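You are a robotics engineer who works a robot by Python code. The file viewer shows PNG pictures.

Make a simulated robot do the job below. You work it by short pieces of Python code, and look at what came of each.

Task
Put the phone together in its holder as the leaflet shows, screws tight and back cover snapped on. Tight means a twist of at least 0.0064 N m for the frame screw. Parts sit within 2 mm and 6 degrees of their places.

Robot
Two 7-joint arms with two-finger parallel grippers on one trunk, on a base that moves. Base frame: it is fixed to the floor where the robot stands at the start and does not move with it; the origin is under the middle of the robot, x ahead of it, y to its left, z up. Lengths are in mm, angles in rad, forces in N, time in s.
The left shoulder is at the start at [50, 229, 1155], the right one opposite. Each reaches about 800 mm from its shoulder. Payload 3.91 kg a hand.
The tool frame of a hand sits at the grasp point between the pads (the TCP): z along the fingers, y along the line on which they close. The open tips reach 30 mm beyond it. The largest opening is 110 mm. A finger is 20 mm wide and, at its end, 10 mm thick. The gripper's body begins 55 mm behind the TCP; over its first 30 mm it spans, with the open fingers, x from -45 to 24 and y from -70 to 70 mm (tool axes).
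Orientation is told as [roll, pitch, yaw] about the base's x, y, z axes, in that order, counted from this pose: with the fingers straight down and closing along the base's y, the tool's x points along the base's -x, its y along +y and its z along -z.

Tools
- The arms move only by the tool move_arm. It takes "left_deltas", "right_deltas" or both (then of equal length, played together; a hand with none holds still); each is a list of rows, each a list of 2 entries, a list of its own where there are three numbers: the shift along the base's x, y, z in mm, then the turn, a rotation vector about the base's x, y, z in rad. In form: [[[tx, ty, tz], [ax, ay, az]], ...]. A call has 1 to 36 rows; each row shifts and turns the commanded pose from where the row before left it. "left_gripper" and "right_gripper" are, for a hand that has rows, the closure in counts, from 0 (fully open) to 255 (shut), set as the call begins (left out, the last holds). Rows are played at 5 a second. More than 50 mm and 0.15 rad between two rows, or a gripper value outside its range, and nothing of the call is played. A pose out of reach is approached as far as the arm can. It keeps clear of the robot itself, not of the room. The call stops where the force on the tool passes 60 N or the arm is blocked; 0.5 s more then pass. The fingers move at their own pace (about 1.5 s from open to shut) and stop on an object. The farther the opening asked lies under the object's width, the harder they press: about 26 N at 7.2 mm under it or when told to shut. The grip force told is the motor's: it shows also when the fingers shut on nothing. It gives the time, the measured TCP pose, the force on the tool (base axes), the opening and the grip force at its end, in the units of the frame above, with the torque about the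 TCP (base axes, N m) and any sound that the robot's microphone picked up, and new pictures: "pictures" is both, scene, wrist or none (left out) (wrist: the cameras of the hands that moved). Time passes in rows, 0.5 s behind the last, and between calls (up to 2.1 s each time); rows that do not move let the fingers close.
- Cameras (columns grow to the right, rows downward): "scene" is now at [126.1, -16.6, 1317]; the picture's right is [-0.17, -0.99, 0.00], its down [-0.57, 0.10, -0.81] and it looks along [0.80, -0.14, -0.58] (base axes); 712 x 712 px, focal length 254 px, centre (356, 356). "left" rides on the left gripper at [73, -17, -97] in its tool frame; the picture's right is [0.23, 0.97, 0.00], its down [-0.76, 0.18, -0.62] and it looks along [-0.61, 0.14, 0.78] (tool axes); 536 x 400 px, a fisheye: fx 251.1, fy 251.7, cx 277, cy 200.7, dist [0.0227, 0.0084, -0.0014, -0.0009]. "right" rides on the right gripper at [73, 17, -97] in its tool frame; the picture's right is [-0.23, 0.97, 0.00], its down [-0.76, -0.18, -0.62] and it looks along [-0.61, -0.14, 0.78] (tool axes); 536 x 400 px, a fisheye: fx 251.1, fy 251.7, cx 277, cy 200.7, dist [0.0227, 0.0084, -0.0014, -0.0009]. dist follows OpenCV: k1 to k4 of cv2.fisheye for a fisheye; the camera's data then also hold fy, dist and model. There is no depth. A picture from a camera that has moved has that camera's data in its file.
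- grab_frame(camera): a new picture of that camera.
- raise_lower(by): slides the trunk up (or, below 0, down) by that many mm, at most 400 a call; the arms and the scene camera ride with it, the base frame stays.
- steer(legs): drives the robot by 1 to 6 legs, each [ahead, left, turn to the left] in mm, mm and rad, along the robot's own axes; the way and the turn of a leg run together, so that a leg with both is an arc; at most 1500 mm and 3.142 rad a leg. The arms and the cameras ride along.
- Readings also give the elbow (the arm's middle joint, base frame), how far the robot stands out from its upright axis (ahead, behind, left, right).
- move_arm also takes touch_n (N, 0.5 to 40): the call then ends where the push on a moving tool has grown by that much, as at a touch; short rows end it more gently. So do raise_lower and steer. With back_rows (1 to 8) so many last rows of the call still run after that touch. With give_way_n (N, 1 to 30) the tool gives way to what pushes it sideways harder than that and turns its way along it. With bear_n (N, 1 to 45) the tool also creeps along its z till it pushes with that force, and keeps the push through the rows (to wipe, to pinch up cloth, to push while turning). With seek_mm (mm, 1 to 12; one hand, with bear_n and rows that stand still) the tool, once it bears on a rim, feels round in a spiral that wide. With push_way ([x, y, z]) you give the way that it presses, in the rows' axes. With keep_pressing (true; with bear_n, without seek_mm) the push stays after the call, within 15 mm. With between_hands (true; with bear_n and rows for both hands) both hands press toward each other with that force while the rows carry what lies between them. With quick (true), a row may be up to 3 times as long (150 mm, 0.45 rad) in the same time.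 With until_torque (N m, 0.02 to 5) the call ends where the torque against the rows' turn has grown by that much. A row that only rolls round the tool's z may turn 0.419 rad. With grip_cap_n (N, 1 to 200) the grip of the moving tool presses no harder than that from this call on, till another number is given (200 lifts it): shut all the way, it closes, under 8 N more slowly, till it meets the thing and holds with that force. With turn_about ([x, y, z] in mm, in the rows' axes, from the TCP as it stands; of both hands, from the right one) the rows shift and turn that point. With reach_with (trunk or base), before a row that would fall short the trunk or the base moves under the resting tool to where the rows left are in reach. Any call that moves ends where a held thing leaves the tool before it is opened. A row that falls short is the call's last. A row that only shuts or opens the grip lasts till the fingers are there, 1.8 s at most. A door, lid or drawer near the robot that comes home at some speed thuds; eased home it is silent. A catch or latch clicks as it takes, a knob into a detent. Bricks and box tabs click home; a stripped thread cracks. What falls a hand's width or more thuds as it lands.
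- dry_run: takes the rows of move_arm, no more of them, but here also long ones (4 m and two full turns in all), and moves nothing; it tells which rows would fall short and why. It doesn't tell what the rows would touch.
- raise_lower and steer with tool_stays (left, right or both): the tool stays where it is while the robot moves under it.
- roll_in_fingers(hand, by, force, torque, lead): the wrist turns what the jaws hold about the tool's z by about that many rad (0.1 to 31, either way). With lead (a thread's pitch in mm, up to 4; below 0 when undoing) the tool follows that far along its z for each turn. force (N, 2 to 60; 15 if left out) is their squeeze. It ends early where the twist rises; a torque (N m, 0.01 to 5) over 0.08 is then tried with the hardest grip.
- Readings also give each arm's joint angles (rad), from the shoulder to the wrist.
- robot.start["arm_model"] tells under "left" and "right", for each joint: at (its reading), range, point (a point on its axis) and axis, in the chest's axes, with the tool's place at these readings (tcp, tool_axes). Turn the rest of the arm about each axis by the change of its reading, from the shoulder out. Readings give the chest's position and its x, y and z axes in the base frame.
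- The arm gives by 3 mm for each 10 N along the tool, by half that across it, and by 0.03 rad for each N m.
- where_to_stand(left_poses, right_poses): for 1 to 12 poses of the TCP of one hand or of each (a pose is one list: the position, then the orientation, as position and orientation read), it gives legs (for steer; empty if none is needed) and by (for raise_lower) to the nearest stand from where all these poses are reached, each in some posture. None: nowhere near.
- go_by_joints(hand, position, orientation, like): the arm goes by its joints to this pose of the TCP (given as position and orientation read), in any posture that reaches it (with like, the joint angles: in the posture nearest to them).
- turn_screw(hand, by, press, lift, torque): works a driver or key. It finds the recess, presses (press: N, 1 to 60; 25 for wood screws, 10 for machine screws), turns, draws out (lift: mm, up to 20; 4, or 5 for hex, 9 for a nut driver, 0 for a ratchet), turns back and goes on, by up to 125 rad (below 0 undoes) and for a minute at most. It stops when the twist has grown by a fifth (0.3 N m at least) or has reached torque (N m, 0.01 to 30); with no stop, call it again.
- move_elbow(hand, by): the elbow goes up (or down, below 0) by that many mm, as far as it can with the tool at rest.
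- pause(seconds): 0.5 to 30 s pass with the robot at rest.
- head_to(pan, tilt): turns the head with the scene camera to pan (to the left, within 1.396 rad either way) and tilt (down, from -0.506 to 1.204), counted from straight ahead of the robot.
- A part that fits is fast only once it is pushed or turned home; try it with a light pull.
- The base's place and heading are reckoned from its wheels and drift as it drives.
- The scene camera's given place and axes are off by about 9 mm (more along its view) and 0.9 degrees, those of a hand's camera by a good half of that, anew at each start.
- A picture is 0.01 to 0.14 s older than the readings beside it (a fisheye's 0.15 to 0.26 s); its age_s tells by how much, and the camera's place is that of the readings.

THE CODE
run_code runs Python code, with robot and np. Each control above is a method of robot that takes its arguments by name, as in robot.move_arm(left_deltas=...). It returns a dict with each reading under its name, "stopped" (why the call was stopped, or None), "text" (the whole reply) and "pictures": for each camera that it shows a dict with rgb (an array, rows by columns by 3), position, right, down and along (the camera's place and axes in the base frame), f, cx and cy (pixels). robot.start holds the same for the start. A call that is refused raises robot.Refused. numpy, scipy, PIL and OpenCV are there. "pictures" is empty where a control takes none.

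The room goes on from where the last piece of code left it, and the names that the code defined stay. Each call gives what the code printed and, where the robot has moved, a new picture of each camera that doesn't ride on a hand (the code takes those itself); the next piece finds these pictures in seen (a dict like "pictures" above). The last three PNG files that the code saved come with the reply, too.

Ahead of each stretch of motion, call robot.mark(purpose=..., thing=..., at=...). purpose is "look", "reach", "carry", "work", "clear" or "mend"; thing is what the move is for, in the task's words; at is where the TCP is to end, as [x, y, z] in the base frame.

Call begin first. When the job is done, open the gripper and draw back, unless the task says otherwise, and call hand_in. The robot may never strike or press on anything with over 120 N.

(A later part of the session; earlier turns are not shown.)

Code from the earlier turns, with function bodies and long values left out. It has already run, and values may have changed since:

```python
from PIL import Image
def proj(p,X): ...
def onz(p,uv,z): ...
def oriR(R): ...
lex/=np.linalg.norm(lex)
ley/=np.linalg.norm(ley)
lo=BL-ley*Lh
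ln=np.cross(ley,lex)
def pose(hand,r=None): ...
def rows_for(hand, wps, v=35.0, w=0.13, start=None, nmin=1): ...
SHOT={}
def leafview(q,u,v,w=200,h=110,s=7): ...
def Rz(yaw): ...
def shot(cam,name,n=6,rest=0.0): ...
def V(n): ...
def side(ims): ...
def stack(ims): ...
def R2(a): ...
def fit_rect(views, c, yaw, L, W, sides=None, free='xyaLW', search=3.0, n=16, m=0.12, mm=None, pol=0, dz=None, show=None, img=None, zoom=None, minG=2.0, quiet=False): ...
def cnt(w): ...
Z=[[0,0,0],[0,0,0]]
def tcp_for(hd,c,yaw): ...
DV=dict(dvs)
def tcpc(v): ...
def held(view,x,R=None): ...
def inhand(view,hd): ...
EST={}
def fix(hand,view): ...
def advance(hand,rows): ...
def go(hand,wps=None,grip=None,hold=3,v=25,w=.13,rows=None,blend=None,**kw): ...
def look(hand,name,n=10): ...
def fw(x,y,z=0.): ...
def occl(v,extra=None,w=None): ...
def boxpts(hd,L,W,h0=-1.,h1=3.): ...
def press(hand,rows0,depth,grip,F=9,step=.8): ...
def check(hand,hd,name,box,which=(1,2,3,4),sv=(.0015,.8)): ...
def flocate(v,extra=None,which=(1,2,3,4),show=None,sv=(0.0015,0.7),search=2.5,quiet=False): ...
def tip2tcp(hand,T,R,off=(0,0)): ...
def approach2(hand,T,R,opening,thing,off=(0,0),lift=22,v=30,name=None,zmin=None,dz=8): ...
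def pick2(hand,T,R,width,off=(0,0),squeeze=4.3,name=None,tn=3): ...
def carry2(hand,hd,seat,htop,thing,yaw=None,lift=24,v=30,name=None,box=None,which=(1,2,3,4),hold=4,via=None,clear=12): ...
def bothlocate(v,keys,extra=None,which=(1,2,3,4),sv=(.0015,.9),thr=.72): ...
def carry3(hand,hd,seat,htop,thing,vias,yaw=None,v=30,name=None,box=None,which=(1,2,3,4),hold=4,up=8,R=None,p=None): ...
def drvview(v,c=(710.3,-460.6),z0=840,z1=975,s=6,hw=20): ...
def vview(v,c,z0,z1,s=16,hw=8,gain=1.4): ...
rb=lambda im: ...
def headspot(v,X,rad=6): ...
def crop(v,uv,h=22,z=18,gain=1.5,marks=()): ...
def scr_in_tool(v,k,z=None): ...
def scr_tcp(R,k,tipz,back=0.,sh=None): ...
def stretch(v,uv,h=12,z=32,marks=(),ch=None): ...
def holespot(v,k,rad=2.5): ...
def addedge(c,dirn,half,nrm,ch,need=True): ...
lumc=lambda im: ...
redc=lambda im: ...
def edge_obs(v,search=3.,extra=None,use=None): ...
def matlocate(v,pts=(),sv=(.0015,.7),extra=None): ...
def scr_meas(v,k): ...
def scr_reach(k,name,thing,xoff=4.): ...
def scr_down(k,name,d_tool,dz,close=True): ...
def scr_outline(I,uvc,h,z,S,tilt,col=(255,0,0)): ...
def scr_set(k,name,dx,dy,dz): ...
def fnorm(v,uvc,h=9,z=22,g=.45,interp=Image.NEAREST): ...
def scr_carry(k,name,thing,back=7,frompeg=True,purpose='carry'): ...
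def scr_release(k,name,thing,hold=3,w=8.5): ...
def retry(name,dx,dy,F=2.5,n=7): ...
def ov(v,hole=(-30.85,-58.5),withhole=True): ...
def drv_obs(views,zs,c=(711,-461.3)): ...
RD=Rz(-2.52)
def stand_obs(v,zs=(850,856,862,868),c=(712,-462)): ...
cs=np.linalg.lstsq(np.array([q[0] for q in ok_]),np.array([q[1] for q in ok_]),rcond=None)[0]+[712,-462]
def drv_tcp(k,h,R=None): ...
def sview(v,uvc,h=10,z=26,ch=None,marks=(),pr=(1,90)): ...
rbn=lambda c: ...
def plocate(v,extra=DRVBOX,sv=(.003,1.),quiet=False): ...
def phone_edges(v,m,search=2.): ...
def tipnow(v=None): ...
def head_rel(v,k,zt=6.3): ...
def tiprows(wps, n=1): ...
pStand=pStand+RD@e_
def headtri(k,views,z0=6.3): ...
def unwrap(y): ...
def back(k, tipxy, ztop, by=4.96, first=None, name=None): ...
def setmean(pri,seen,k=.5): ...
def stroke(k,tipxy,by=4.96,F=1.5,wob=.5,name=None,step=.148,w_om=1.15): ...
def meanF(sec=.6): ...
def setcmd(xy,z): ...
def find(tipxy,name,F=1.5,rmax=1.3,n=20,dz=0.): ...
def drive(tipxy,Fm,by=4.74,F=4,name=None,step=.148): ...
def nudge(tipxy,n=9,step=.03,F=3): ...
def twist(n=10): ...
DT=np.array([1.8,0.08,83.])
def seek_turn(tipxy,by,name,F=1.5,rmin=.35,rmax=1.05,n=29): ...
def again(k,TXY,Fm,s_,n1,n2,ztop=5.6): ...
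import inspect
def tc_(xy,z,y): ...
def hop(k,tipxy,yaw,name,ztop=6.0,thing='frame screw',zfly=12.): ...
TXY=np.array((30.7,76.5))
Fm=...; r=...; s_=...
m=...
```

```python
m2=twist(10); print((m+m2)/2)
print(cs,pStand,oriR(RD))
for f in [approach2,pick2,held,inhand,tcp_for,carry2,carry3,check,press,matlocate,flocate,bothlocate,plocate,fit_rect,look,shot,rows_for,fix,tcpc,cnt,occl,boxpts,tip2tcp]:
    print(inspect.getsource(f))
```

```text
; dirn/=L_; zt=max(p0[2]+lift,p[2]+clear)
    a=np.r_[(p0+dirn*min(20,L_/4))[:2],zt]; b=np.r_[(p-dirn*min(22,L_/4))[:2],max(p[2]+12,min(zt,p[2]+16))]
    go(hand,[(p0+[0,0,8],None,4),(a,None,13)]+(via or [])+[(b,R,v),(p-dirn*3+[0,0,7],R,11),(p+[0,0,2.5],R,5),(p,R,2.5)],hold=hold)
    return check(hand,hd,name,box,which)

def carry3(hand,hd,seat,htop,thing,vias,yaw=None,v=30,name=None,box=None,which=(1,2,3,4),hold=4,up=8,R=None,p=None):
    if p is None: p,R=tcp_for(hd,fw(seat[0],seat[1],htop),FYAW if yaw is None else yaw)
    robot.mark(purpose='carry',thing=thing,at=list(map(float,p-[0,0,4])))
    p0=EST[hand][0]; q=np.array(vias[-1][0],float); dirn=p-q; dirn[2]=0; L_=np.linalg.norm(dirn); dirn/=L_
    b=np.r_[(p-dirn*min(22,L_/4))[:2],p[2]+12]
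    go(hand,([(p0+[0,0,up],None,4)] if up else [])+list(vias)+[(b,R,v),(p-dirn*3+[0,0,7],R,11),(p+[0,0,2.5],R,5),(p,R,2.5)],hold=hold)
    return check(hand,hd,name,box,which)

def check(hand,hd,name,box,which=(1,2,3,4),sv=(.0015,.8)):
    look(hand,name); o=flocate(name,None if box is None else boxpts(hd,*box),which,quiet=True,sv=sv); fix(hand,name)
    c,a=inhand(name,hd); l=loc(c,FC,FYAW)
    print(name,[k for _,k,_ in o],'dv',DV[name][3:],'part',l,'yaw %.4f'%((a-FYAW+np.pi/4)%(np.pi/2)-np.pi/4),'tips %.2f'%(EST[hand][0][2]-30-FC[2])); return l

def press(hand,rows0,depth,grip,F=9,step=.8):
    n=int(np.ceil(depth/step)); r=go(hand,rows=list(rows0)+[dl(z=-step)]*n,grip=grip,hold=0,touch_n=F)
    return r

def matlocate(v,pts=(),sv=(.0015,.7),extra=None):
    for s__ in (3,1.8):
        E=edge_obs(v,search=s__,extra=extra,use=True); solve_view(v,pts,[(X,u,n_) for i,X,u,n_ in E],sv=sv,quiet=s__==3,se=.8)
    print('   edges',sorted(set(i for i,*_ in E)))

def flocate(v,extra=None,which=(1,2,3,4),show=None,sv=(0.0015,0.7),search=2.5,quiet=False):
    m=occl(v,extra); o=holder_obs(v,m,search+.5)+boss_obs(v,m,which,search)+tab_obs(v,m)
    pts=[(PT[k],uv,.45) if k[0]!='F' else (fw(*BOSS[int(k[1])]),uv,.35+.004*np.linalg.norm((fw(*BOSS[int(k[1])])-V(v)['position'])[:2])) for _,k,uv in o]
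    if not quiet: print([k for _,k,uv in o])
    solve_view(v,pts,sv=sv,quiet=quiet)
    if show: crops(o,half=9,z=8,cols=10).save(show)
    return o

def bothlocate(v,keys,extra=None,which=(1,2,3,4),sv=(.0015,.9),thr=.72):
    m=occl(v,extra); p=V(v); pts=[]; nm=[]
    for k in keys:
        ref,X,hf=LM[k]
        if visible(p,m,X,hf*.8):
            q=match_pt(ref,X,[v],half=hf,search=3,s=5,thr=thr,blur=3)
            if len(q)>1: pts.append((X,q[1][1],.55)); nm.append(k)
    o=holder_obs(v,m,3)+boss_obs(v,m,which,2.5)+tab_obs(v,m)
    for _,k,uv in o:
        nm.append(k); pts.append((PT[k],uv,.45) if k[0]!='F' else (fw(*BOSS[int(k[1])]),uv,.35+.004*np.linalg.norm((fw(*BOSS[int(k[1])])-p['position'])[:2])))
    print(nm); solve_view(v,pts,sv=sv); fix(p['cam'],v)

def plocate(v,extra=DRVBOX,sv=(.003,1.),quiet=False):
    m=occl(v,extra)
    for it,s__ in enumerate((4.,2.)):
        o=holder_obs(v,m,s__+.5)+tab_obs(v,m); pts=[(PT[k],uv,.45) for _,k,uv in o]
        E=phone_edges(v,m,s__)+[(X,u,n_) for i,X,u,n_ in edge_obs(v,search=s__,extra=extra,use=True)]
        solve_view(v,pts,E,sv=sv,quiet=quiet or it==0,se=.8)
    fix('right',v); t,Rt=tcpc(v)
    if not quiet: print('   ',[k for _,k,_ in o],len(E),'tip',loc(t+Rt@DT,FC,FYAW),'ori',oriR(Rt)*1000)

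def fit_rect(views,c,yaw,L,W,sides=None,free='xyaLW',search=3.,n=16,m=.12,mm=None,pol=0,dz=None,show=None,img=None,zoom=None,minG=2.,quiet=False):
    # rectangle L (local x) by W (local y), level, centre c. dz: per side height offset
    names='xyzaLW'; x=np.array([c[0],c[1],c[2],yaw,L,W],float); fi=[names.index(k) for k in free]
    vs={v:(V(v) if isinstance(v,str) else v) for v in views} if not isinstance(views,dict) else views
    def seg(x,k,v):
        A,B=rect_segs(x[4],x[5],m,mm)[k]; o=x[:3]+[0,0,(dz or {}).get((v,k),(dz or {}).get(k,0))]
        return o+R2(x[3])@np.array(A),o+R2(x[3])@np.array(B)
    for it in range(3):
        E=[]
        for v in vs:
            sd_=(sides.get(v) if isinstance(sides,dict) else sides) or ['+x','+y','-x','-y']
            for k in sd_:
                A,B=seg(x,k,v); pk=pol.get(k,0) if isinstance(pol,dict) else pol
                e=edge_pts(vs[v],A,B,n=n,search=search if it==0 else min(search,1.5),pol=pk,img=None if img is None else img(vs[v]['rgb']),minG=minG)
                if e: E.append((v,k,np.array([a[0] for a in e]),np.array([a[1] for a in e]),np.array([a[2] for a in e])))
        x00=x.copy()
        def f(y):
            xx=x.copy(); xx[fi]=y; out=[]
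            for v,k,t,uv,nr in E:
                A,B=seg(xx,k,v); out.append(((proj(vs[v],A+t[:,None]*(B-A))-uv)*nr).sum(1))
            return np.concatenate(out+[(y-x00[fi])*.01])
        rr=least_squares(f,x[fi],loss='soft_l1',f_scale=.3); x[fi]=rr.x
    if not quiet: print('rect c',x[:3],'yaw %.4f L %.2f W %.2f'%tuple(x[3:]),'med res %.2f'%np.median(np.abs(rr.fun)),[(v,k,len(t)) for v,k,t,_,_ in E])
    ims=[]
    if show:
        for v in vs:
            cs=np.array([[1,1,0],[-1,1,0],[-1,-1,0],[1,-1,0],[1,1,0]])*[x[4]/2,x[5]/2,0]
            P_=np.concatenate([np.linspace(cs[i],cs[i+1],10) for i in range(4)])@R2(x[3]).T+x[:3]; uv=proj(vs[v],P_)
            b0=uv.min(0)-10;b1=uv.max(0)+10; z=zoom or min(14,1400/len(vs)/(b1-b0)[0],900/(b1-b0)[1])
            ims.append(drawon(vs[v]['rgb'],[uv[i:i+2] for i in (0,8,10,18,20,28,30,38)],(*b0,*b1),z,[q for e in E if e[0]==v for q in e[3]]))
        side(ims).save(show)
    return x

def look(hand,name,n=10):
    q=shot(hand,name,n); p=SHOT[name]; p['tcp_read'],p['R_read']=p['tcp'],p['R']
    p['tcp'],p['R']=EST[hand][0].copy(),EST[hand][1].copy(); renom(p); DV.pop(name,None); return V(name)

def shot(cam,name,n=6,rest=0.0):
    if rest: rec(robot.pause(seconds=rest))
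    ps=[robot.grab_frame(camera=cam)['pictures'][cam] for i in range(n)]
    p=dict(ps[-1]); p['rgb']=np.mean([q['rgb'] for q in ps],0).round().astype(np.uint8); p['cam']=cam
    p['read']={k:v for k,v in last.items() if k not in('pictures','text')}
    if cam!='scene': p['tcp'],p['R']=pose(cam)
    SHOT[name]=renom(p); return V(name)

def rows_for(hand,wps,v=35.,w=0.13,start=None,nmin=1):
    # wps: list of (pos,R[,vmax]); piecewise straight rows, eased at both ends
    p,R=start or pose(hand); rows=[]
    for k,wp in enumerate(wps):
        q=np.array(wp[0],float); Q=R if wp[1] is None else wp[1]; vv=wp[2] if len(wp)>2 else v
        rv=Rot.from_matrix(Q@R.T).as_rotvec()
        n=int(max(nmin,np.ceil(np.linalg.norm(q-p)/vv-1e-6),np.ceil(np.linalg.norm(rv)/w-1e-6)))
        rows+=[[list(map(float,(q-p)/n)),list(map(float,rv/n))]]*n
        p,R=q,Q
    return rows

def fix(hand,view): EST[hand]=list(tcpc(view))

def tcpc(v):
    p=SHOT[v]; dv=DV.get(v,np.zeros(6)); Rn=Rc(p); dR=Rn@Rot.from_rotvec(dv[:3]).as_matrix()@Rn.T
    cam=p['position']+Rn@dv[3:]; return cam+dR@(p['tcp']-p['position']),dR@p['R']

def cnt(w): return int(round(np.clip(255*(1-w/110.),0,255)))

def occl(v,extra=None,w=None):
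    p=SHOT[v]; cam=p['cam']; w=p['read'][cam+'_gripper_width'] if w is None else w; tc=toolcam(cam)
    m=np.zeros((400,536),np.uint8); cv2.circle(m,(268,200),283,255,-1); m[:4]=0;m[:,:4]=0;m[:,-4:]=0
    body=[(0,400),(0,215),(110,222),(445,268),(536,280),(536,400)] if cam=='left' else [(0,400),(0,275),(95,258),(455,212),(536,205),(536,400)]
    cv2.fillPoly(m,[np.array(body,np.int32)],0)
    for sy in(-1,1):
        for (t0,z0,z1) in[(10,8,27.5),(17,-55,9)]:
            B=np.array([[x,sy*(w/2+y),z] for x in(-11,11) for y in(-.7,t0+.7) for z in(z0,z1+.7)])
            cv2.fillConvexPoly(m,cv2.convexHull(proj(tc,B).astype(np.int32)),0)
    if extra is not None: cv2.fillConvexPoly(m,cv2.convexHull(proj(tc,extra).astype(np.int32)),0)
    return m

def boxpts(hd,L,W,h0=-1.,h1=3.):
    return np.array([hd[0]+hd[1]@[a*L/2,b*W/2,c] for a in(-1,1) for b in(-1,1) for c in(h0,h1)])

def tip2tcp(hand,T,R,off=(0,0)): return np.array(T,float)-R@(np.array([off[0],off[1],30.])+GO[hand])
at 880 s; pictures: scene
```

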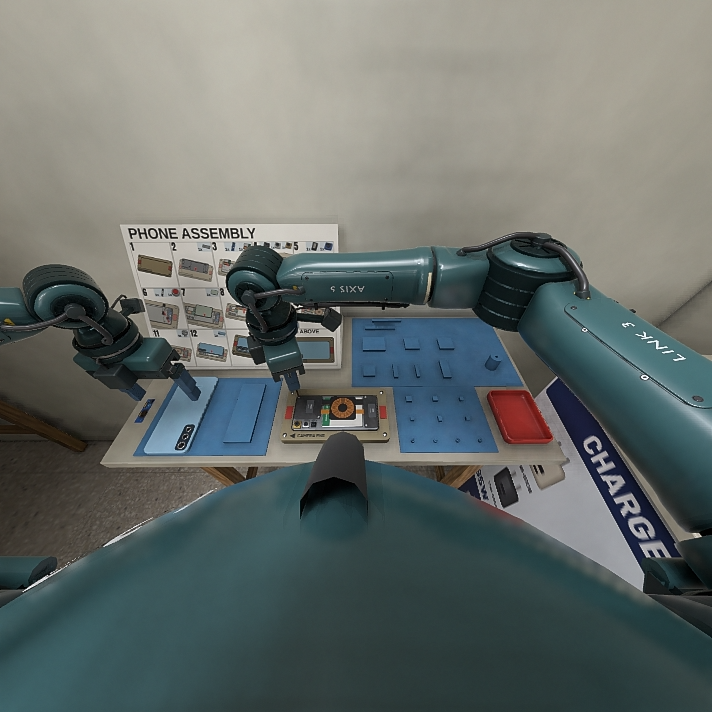

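```python
print(m,m2,(m+m2)/2)
print(cs,pStand,oriR(RD))
print([ (n,np.round(SHOT[n]['tcp'],1)) for n in SHOT if n.startswith('R12') or n in('R130','R131')])
```

```text
0.02111007747424908 0.020159268185943786 0.020634672830096432
[ 711.88 -462.49] [ 710.73 -463.71  926.44] [ 0.    0.   -2.52]
[('R12', array([634.3, -51.3, 889.8])), ('R120', array([ 580.1, -158.3,  895. ])), ('R121', array([ 581. , -157.9,  892.5])), ('R122', array([ 581.4, -157.4,  897.9])), ('R123', array([ 710.8, -462.7, 1002.1])), ('R124', array([ 710.6, -463.3,  926.2])), ('R125', array([ 642.2, -159.9,  954.6])), ('R127', array([ 643.3, -161.6,  946.9])), ('R127b', array([ 642.6, -160.2,  946.5])), ('R127c', array([ 643.5, -160.9,  948.1])), ('R129', array([ 642.6, -159.9,  951. ])), ('R130', array([ 642.7, -159.9,  946.4])), ('R131', array([ 641.2, -158.5,  946.6]))]
at 880 s; pictures: none, as the robot has not moved
```

```python
side([Image.fromarray(V(n)['rgb']).resize((804,600),Image.BICUBIC) for n in('R123','R124')]).save('a.png')
sc=shot('scene','S_end1',n=8)
uv=np.ravel(proj(sc,np.array([cs[0],cs[1],879.]))); print(uv)
crop('S_end1',uv,h=22,z=16,gain=1.3,marks=[uv]).save('b.png')
for n in('R123','R124'): print(n,tcpc(n),DV.get(n))
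```

```text
[496.29 355.98]
R123 (array([ 711.23, -463.28, 1002.61]), array([[ 0.81,  0.58,  0.  ],
       [ 0.58, -0.81,  0.  ],
       [ 0.  , -0.  , -1.  ]])) [-0.   -0.    0.    0.75  0.15 -0.5 ]
R124 (array([ 711.4 , -463.44,  926.44]), array([[ 0.81,  0.58,  0.  ],
       [ 0.58, -0.81,  0.  ],
       [ 0.  , -0.  , -1.  ]])) [ 0.   -0.    0.    0.49 -0.34 -0.63]
at 880 s; pictures: a.png, b.png
```

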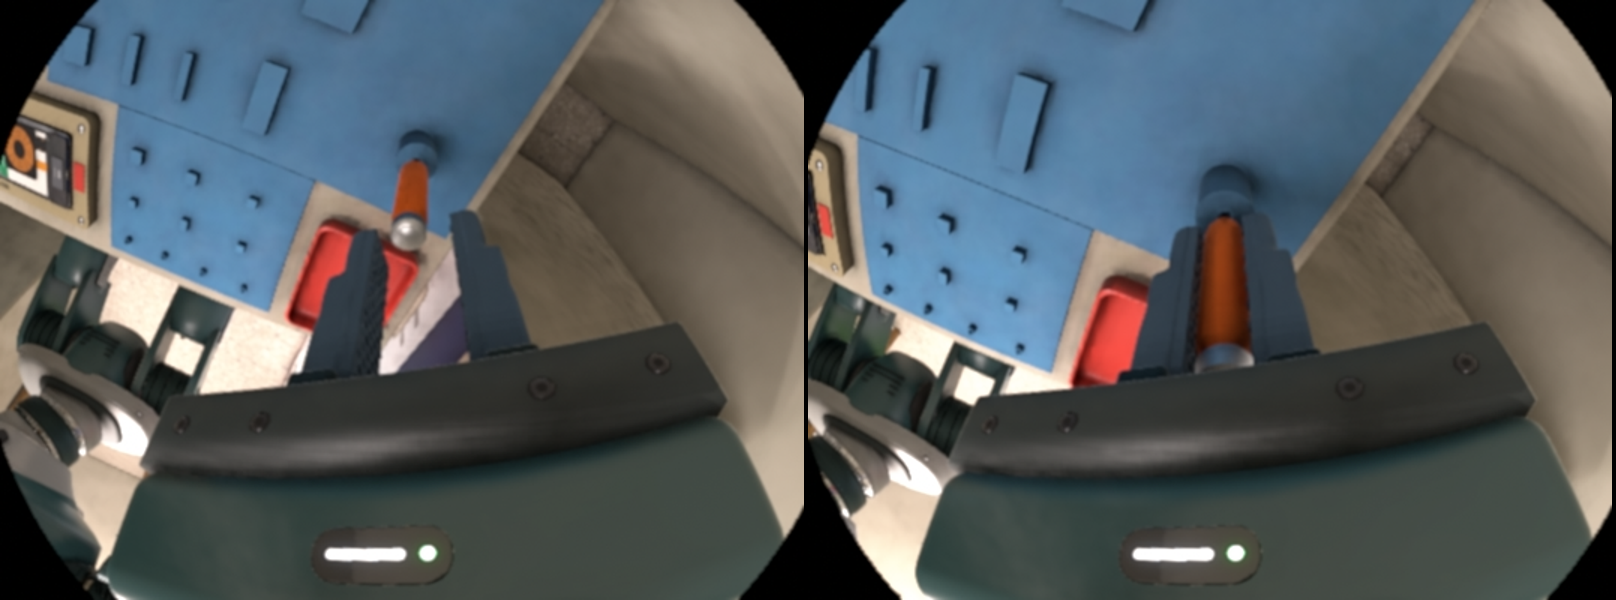

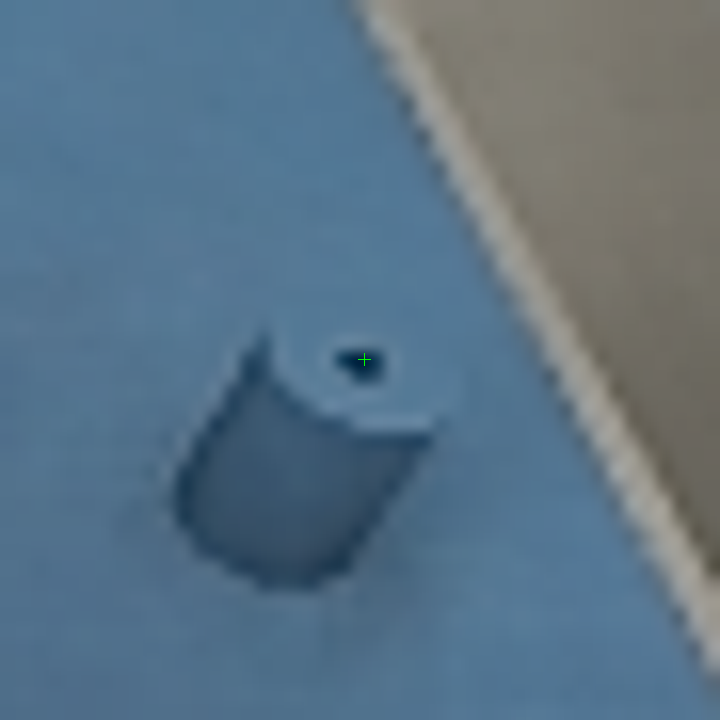

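```python
Rn=Rz(-4.426); EST['right']=[fw(30.65,76.5,3.9)-Rn@DT,Rn]
hole=np.array([712.0,-462.55]); pS=np.r_[hole,879+6.]-RD@DT
robot.mark(purpose='carry',thing='screwdriver',at=[float(pS[0]),float(pS[1]),926.5])
l=tipnow(); E0=[EST['right'][0].copy(),EST['right'][1].copy()]
rows=tiprows([(l,R2(.06)@Rn,1),(l,None,1),((l[0],l[1],l[2]+2),None,1),((l[0],l[1],l[2]+8),None,1)]); advance('right',rows)
p0=EST['right'][0].copy(); y0=-4.366; N=16; wps=[]
for i in range(1,N+1):
    f_=i/N; g_=.35*f_+.65*f_*f_*(3-2*f_)
    z=p0[2]+(pS[2]+14-p0[2])*min(1,(f_*2.2))**.7+6*np.sin(np.pi*f_)
    wps.append((np.r_[p0[:2]+g_*(pS-p0)[:2],z],Rz(y0+(-2.52-y0)*f_),49))
wps+=[(pS+[0,0,5],RD,10),(pS,RD,5)]
rows+=rows_for('right',wps,w=.145,start=tuple(EST['right'])); EST['right']=E0
print(len(rows),max(np.linalg.norm(r_[0]) for r_ in rows),robot.dry_run(right_deltas=rows)['text'])
go('right',rows=rows,hold=4); look('right','R188',n=16)
Image.fromarray(V('R188')['rgb']).resize((1072,800),Image.BICUBIC).save('a.png')
```

```text
22 36.65614784910858 every row is in reach
t=885.1 right pos [710.5, -463.3, 967.8] ori [-0.003, 0.002, -2.528] F [-0.6, -0.1, -0.9] w 15.3 g 26.2 stopped: None
    ["right joints allow a turn about the tool's z of: [2.967, -2.793]"]
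    est [ 710.49 -463.46  967.94] [   -0.9     0.6 -2522.4] M [0.02, 0.02, -0.01]
at 885 s; pictures: scene, a.png
```

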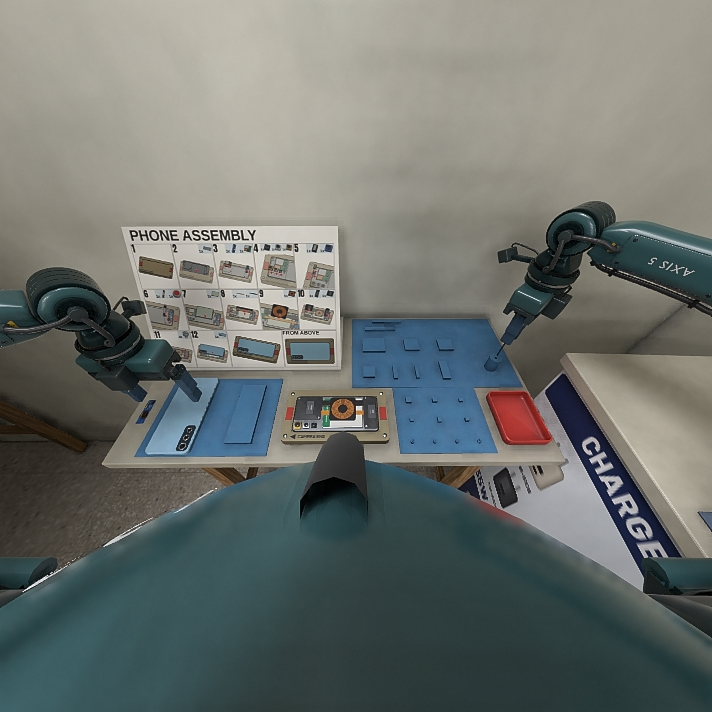

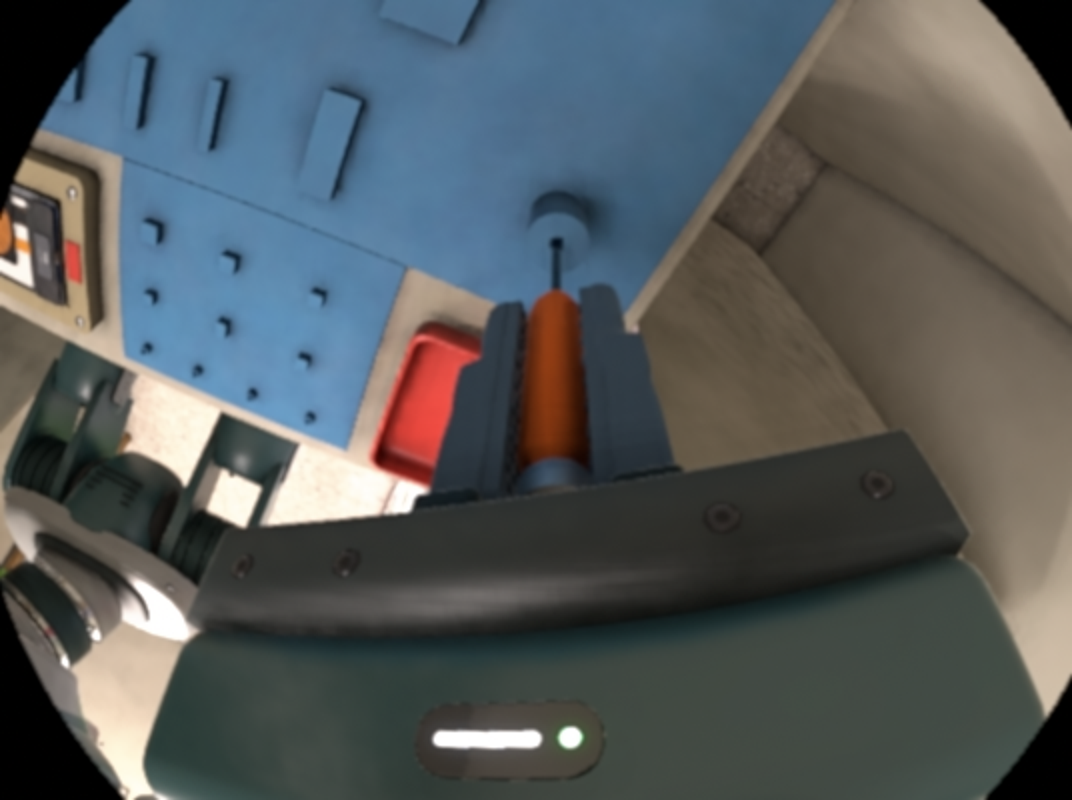

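```python
v=V('R188'); t,Rt=tcpc('R188'); tip=t+Rt@DT; uv=np.ravel(proj(v,tip)); uh=np.ravel(proj(v,np.r_[tip[:2],879.]))
print(tip,uv,uh)
crop('R188',uh,h=20,z=20,gain=1.4,marks=[uv,uh]).save('a.png')
g=v['rgb'][114:128,271:286].astype(float).mean(2); np.set_printoptions(linewidth=200); print(g.round().astype(int))
```

```text
[ 712.   -462.39  884.94] [277.59 124.67] [277.6  121.93]
[[106 105 106 105 104 102 102 101 101 101 100 100 100  99  98]
 [106 106 106 106 105 103 102 102 101 101 101 100  99  99  98]
 [107 107 107 107 105 104 102 101 101 101 101 100  98  97  97]
 [107 107 108 107 105 101  97  94  94  96  97  99  98  96  96]
 [108 108 107 104  97  87  79  74  75  79  87  95  95  94  94]
 [107 108 106  97  80  60  47  43  44  51  71  89  94  93  93]
 [107 107 104  90  64  37  21  18  21  35  62  86  93  92  92]
 [106 106 102  84  55  29  15  14  17  33  60  83  91  90  90]
 [106 106 101  83  56  32  18  16  20  35  59  81  87  88  89]
 [105 105 103  89  67  45  30  26  27  39  61  79  85  85  88]
 [104 105 104  98  81  59  42  37  40  49  66  79  83  84  86]
 [104 104 106 102  89  67  47  43  51  62  74  80  82  82  84]
 [104 104 106 104  91  68  47  43  55  69  80  83  82  81  84]
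 [105 104 105 104  91  67  45  41  53  71  82  84  83  83  84]]
at 885 s; pictures: a.png
```

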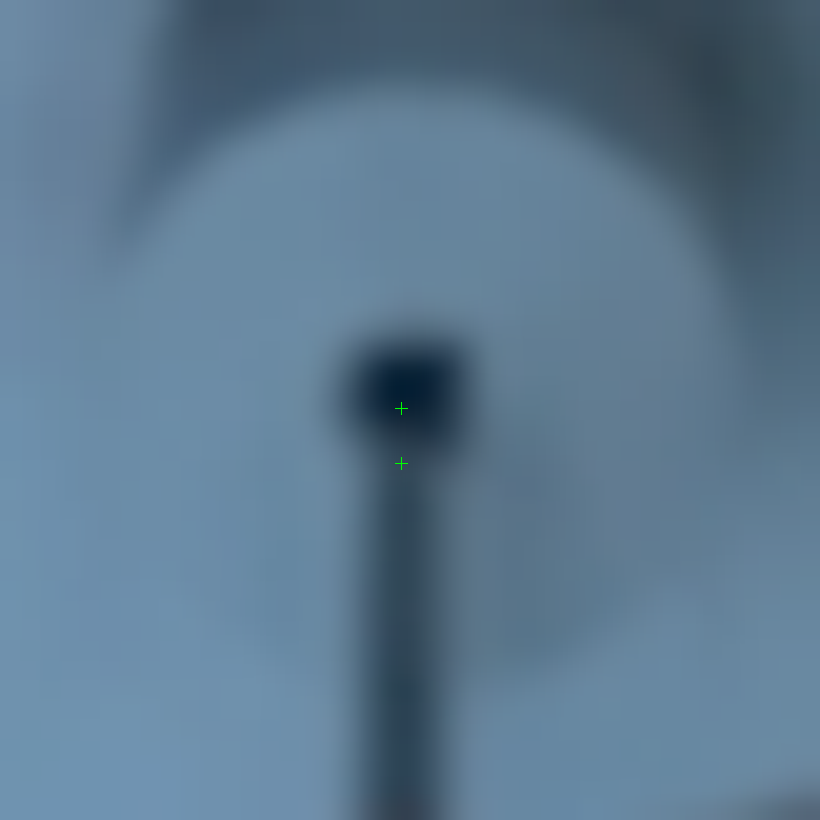

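```python
H=onz(v,np.array([277.9,121.5]),879.); d_=(H-tip)[:2]*.8; print(d_)
p0=EST['right'][0].copy(); xy=p0[:2]+d_
r=go('right',[(np.r_[xy,965.],None,3),(np.r_[xy,959.],None,2),(np.r_[xy,929.],None,5),(np.r_[xy,925.4],None,1.2)],hold=1,touch_n=3.5)
look('right','R189',n=8); Image.fromarray(V('R189')['rgb']).resize((1072,800),Image.BICUBIC).save('a.png')
```

```text
[ 0.34 -0.06]
t=888.1 right pos [710.7, -464.1, 925.0] ori [-0.003, 0.002, -2.528] F [-0.2, -0.1, -0.4] w 15.3 g 26.1 stopped: None
    ["right joints allow a turn about the tool's z of: [2.967, -2.793]"]
    est [ 710.8  -463.7   925.28] [   -1.53     1.02 -2524.08] M [0.0, 0.01, 0.01]
at 888 s; pictures: scene, a.png
```

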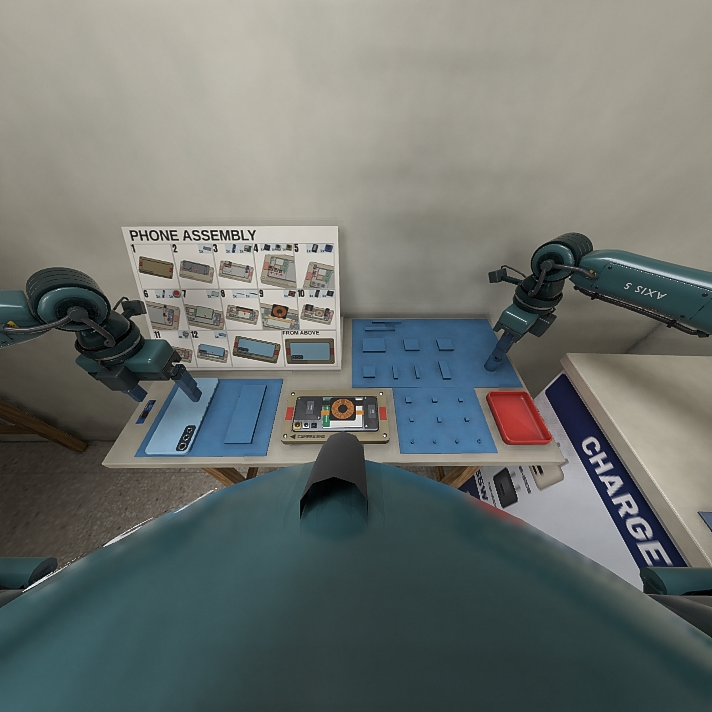

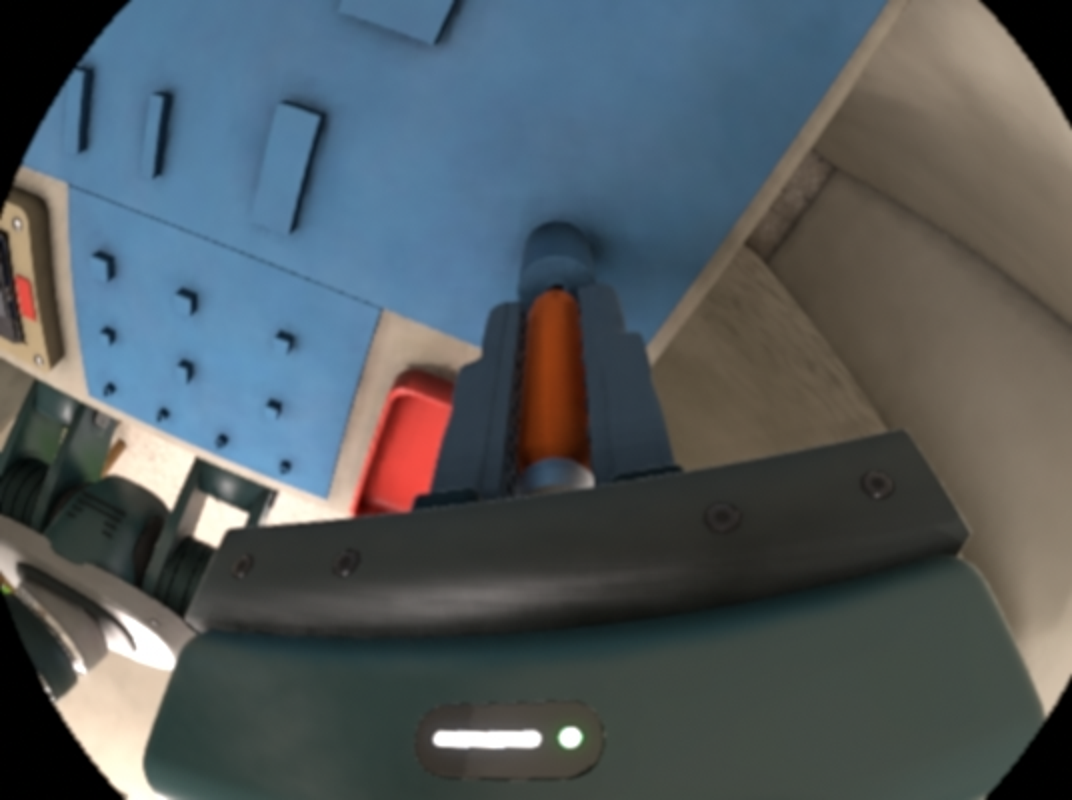

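```python
p0=EST['right'][0].copy()
robot.mark(purpose='clear',thing='screwdriver',at=[float(p0[0]),float(p0[1]),1015.])
rows=[Z]*3+rows_for('right',[(p0+[0,0,8],None,4),(p0+[0,0,80],None,18),(p0+[0,0,90],None,10)],start=tuple(EST['right']))
r=go('right',rows=rows,grip=cnt(36),hold=2)
look('right','R190',n=6); Image.fromarray(V('R190')['rgb']).resize((1072,800),Image.BICUBIC).save('a.png')
```

```text
t=891.1 right pos [709.4, -462.2, 1014.1] ori [-0.003, 0.002, -2.528] F [0.2, 0.2, 0.3] w 36.3 g 0.0 stopped: None
    ["right joints allow a turn about the tool's z of: [2.967, -2.793]"]
    est [ 710.38 -463.25 1014.93] [   -1.97     1.32 -2525.26] M [0.0, -0.01, 0.02]
at 891 s; pictures: scene, a.png
```

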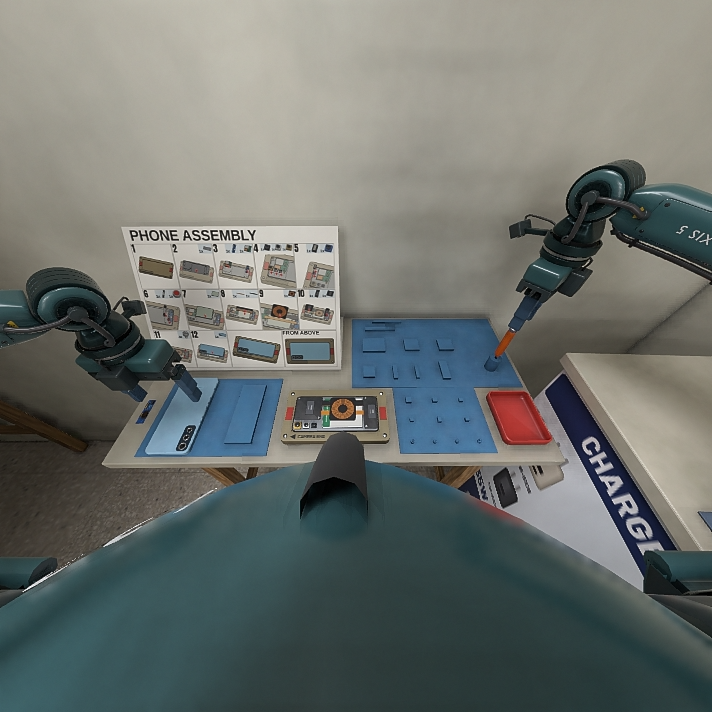

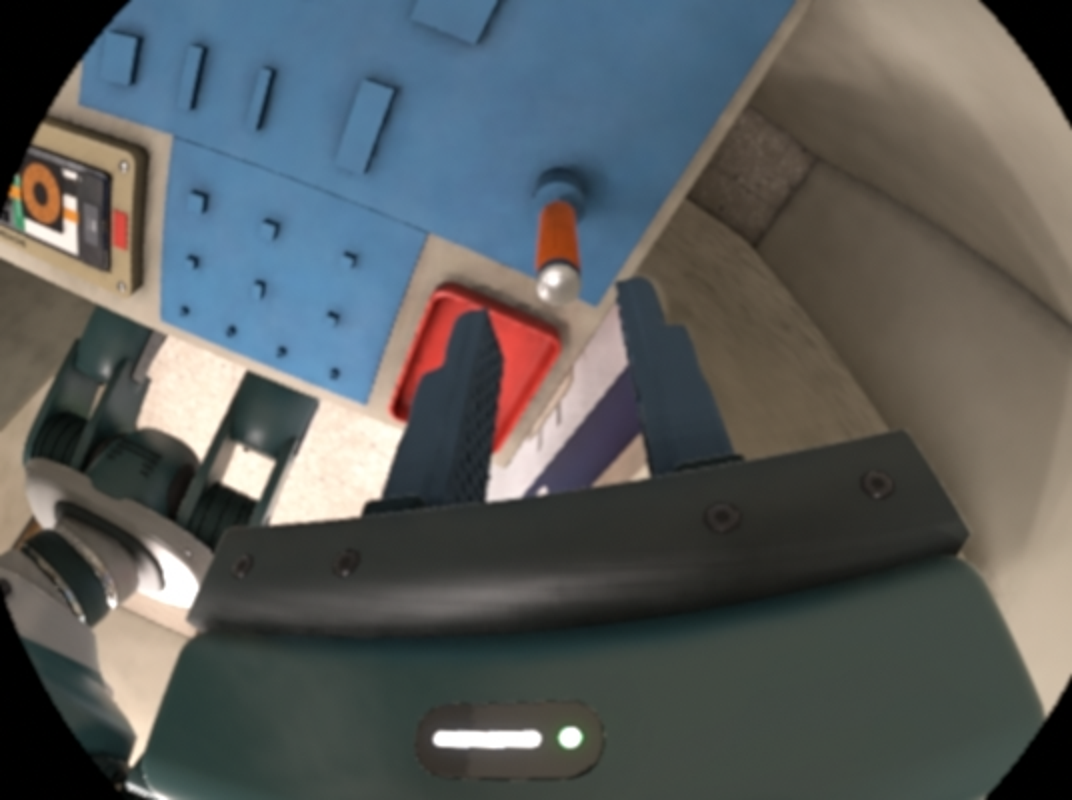

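```python
sc=shot('scene','S_end2',n=16)
im=Image.fromarray(sc['rgb']).crop((270,380,410,452)).resize((1400,720),Image.BICUBIC); im.save('a.png')
EST['left']=list(pose('left')); print(EST['left'][0],oriR(EST['left'][1]))
look('left','C2',n=16); Image.fromarray(V('C2')['rgb']).resize((1340,1000),Image.BICUBIC).save('b.png')
print(lo,lex,ley,ln)
print([ (n,SHOT[n]['cam'],np.round(SHOT[n]['position'])) for n in SHOT if not n.startswith('R')][:80])
```

```text
[650.3 205.2 935.5] [-0.    0.    3.05]
[ 910.47  291.94 1111.92] [-0.11 -0.99  0.  ] [-0.44  0.05 -0.89] [-0.89  0.1   0.45]
[('L0', 'left', array([ 657.,  -22., 1040.])), ('L1', 'left', array([ 704.,  -22., 1106.])), ('L2', 'left', array([ 723.,  101., 1106.])), ('L3', 'left', array([ 683.,  115., 1032.])), ('L4', 'left', array([ 699.,  245., 1030.])), ('L5', 'left', array([664., 255., 961.])), ('A1', 'left', array([ 667.,  116., 1043.])), ('A2', 'left', array([ 714.,   94., 1024.])), ('P1s', 'scene', array([ 373., -110., 1296.])), ('P1l', 'left', array([ 662.,  -32., 1279.])), ('P1r', 'right', array([ 544., -331., 1196.])), ('A2b', 'left', array([ 714.,   94., 1024.])), ('A2c', 'left', array([ 714.,   94., 1024.])), ('P0l', 'left', array([ 397.,  105., 1279.])), ('P0r', 'right', array([ 293., -296., 1194.])), ('A3', 'left', array([717.,  92., 978.])), ('A4', 'left', array([717.,  92., 978.])), ('A5', 'left', array([ 624., -176.,  987.])), ('A6', 'left', array([ 627., -173.,  986.])), ('A7', 'left', array([ 627., -173.,  983.])), ('A8', 'left', array([ 626., -173.,  984.])), ('A9', 'left', array([ 627., -173.,  983.])), ('A10', 'left', array([ 627., -173.,  984.])), ('A11', 'left', array([ 626., -173.,  984.])), ('B1', 'left', array([ 616., -170., 1024.])), ('B2', 'left', array([ 623.,  -51., 1002.])), ('B3', 'left',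 array([637., -79., 984.])), ('B4', 'left', array([637., -80., 984.])), ('B5', 'left', array([637., -74., 983.])), ('B6', 'left', array([637., -81., 983.])), ('B7', 'left', array([ 641.,  -49., 1008.])), ('C0', 'left', array([ 723.,  215., 1032.])), ('S30', 'scene', array([ 373., -110., 1296.])), ('S61', 'scene', array([ 373., -110., 1294.])), ('S91', 'scene', array([ 373., -110., 1296.])), ('S126', 'scene', array([ 373., -110., 1295.])), ('S128', 'scene', array([ 373., -110., 1298.])), ('C1', 'left', array([ 724.,  215., 1033.])), ('S136', 'scene', array([ 373., -110., 1295.])), ('S_end1', 'scene', array([ 373., -110., 1305.])), ('S_end2', 'scene', array([ 373., -110., 1309.])), ('C2', 'left', array([ 724.,  215., 1033.]))]
at 891 s; pictures: a.png, b.png
```

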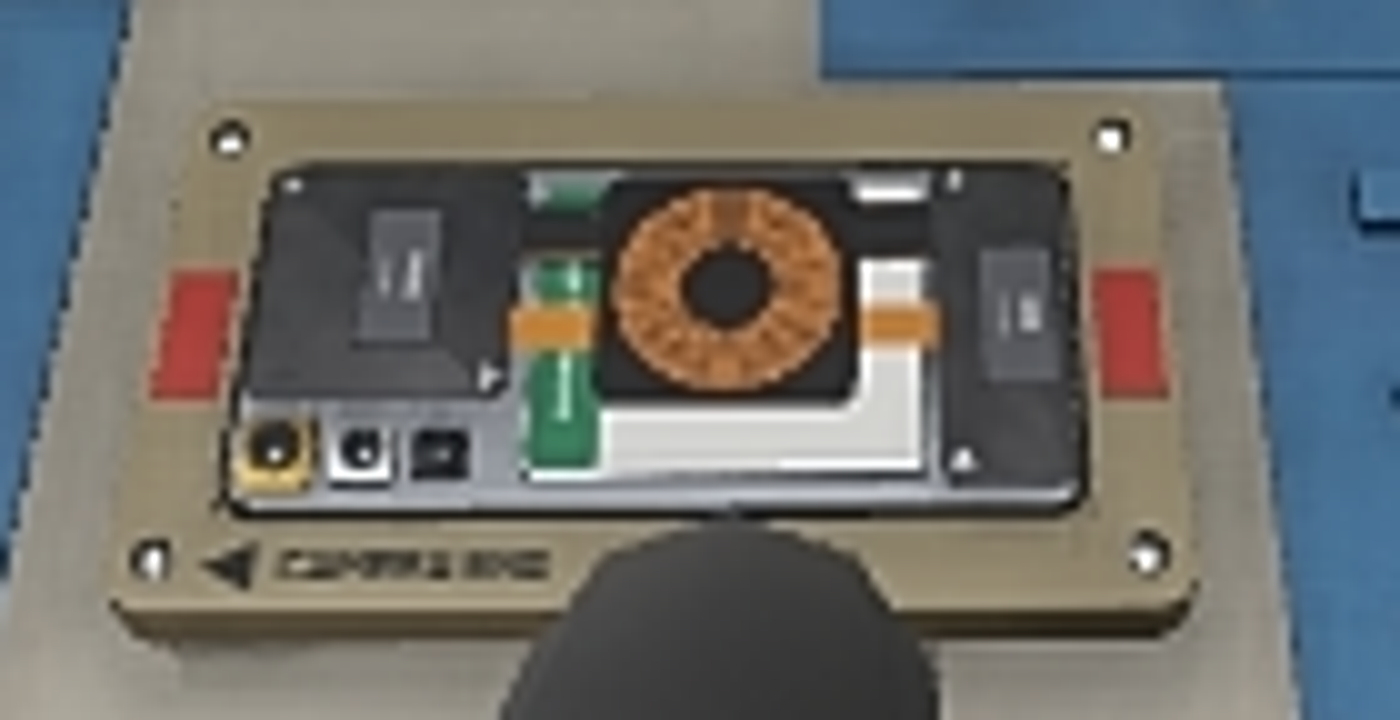

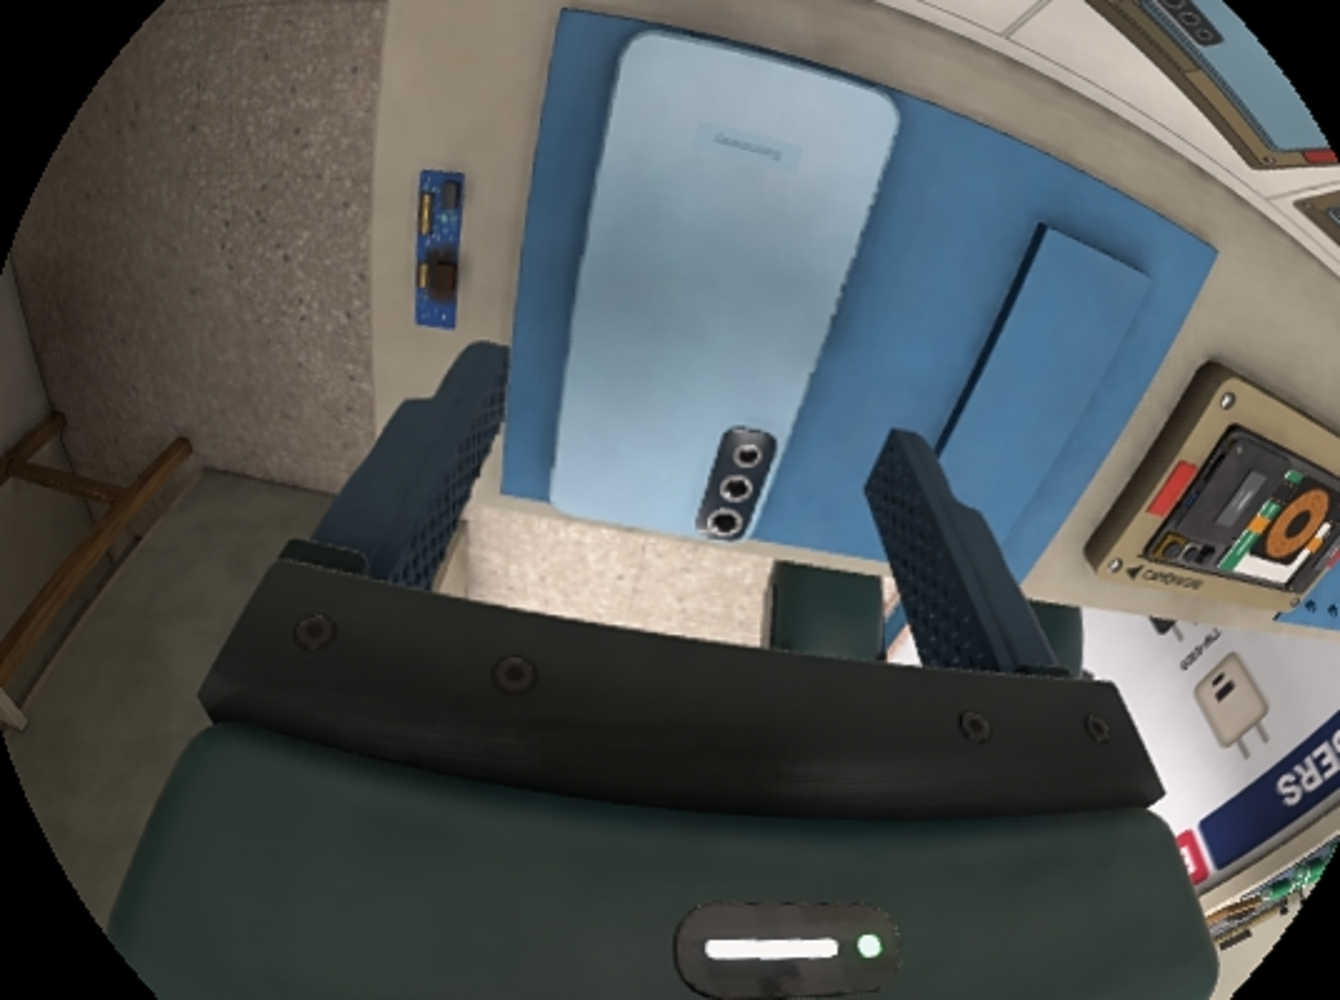

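```python
out=[]
for n in ['L2','L3','L4','A1','A2','R180','R183']:
    out.append((n,leafview(V(n),220,250,w=440,h=90,s=3)))
stack([o[1] for o in out[:5]]).save('a.png')
stack([o[1] for o in out[5:]]).save('b.png')
```

```text
at 891 s; pictures: a.png, b.png
```

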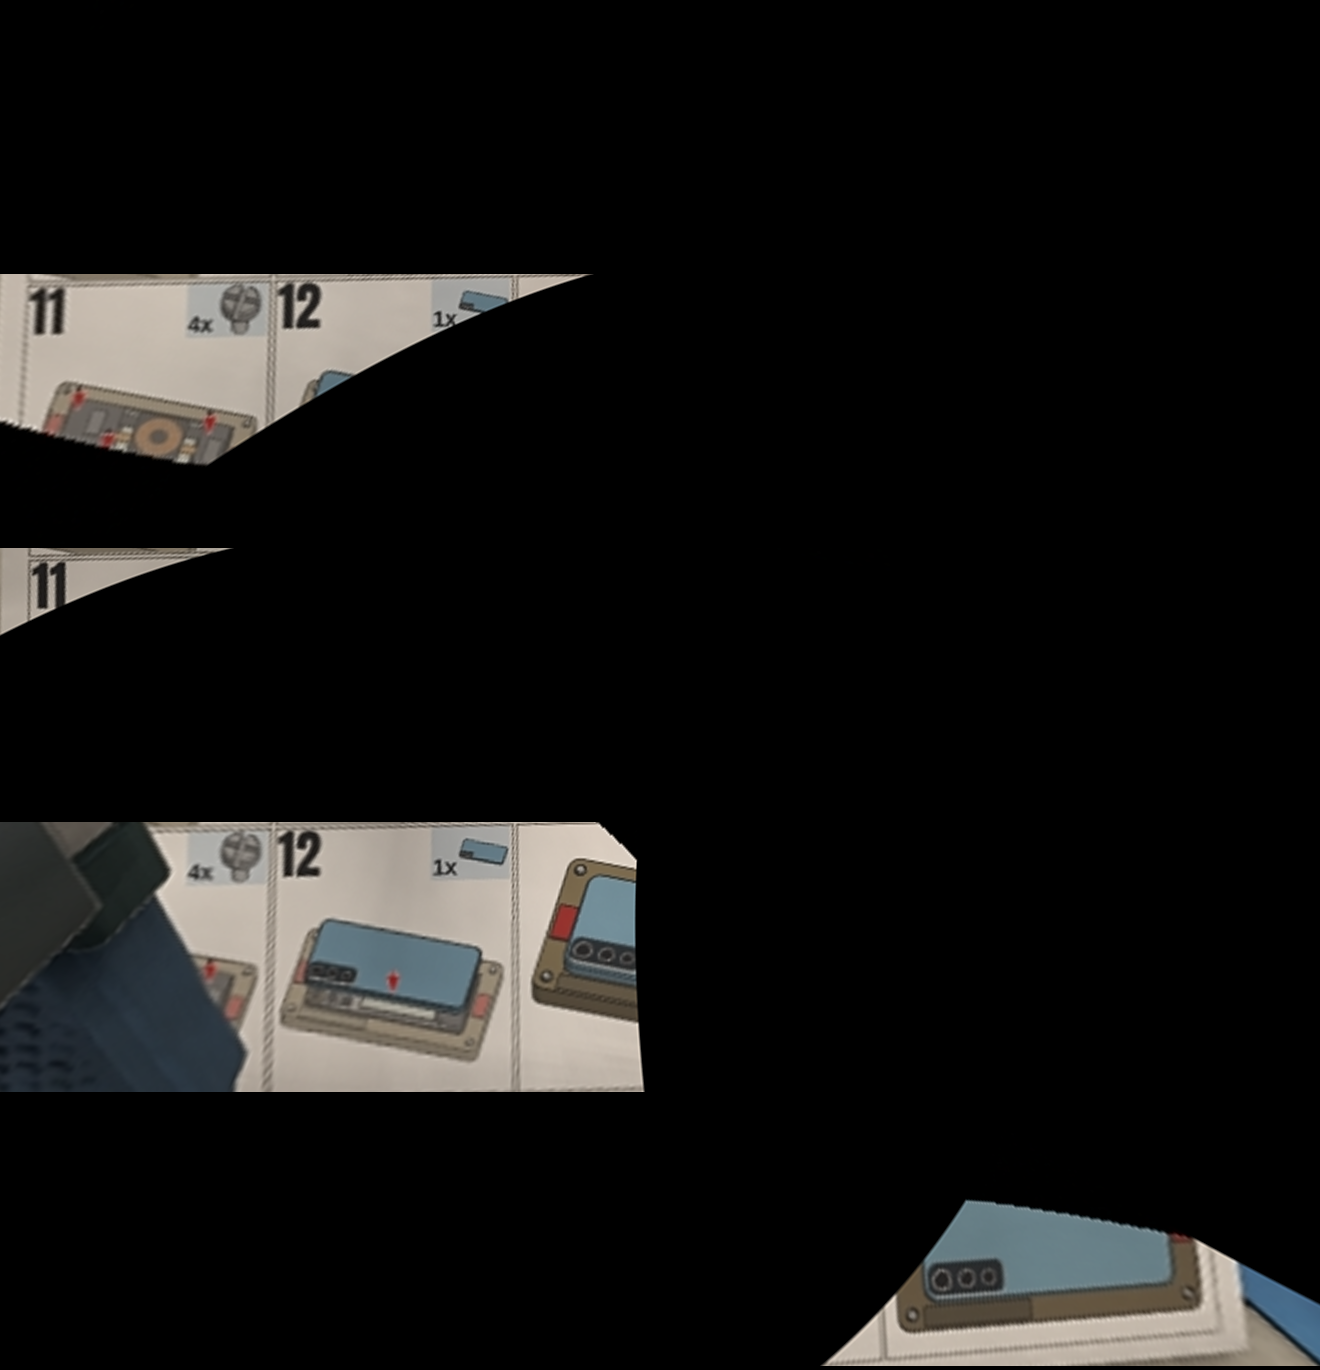

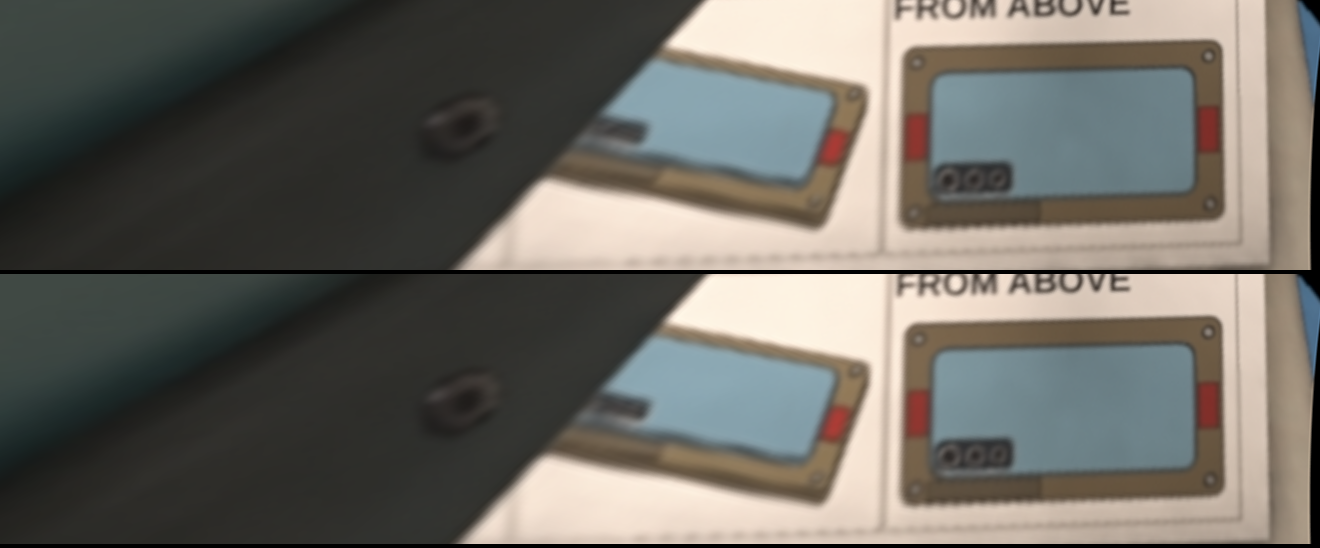

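```python
ims=[]
for n in ['A3','A2','L4','L5','L2','A1']:
    ims.append(Image.fromarray(V(n)['rgb']))
stack([side(ims[:3]),side(ims[3:])]).save('a.png')
Image.fromarray(V('S_end2')['rgb']).crop((125,370,285,465)).resize((1440,855),Image.BICUBIC).save('b.png')
print({n:np.round(DV[n],4) for n in ['A1','A2','A3','A4','C0','C1','L4','L5','P1l','P0l'] if n in DV})
```

```text
{'A1': array([ 0.  ,  0.  ,  0.01, -1.34, -0.41, -0.31]), 'A2': array([-0.  ,  0.  , -0.  ,  1.81,  0.57,  2.14]), 'A3': array([-0.  ,  0.  ,  0.  , -0.11,  0.3 ,  0.28]), 'L4': array([-0.  , -0.  , -0.  ,  1.64, -0.1 , -1.14]), 'L5': array([-0.  , -0.  , -0.  ,  0.2 , -1.21, -1.6 ]), 'P1l': array([-0.  , -0.  , -0.  , -0.13,  0.26,  0.02])}
at 891 s; pictures: a.png, b.png
```

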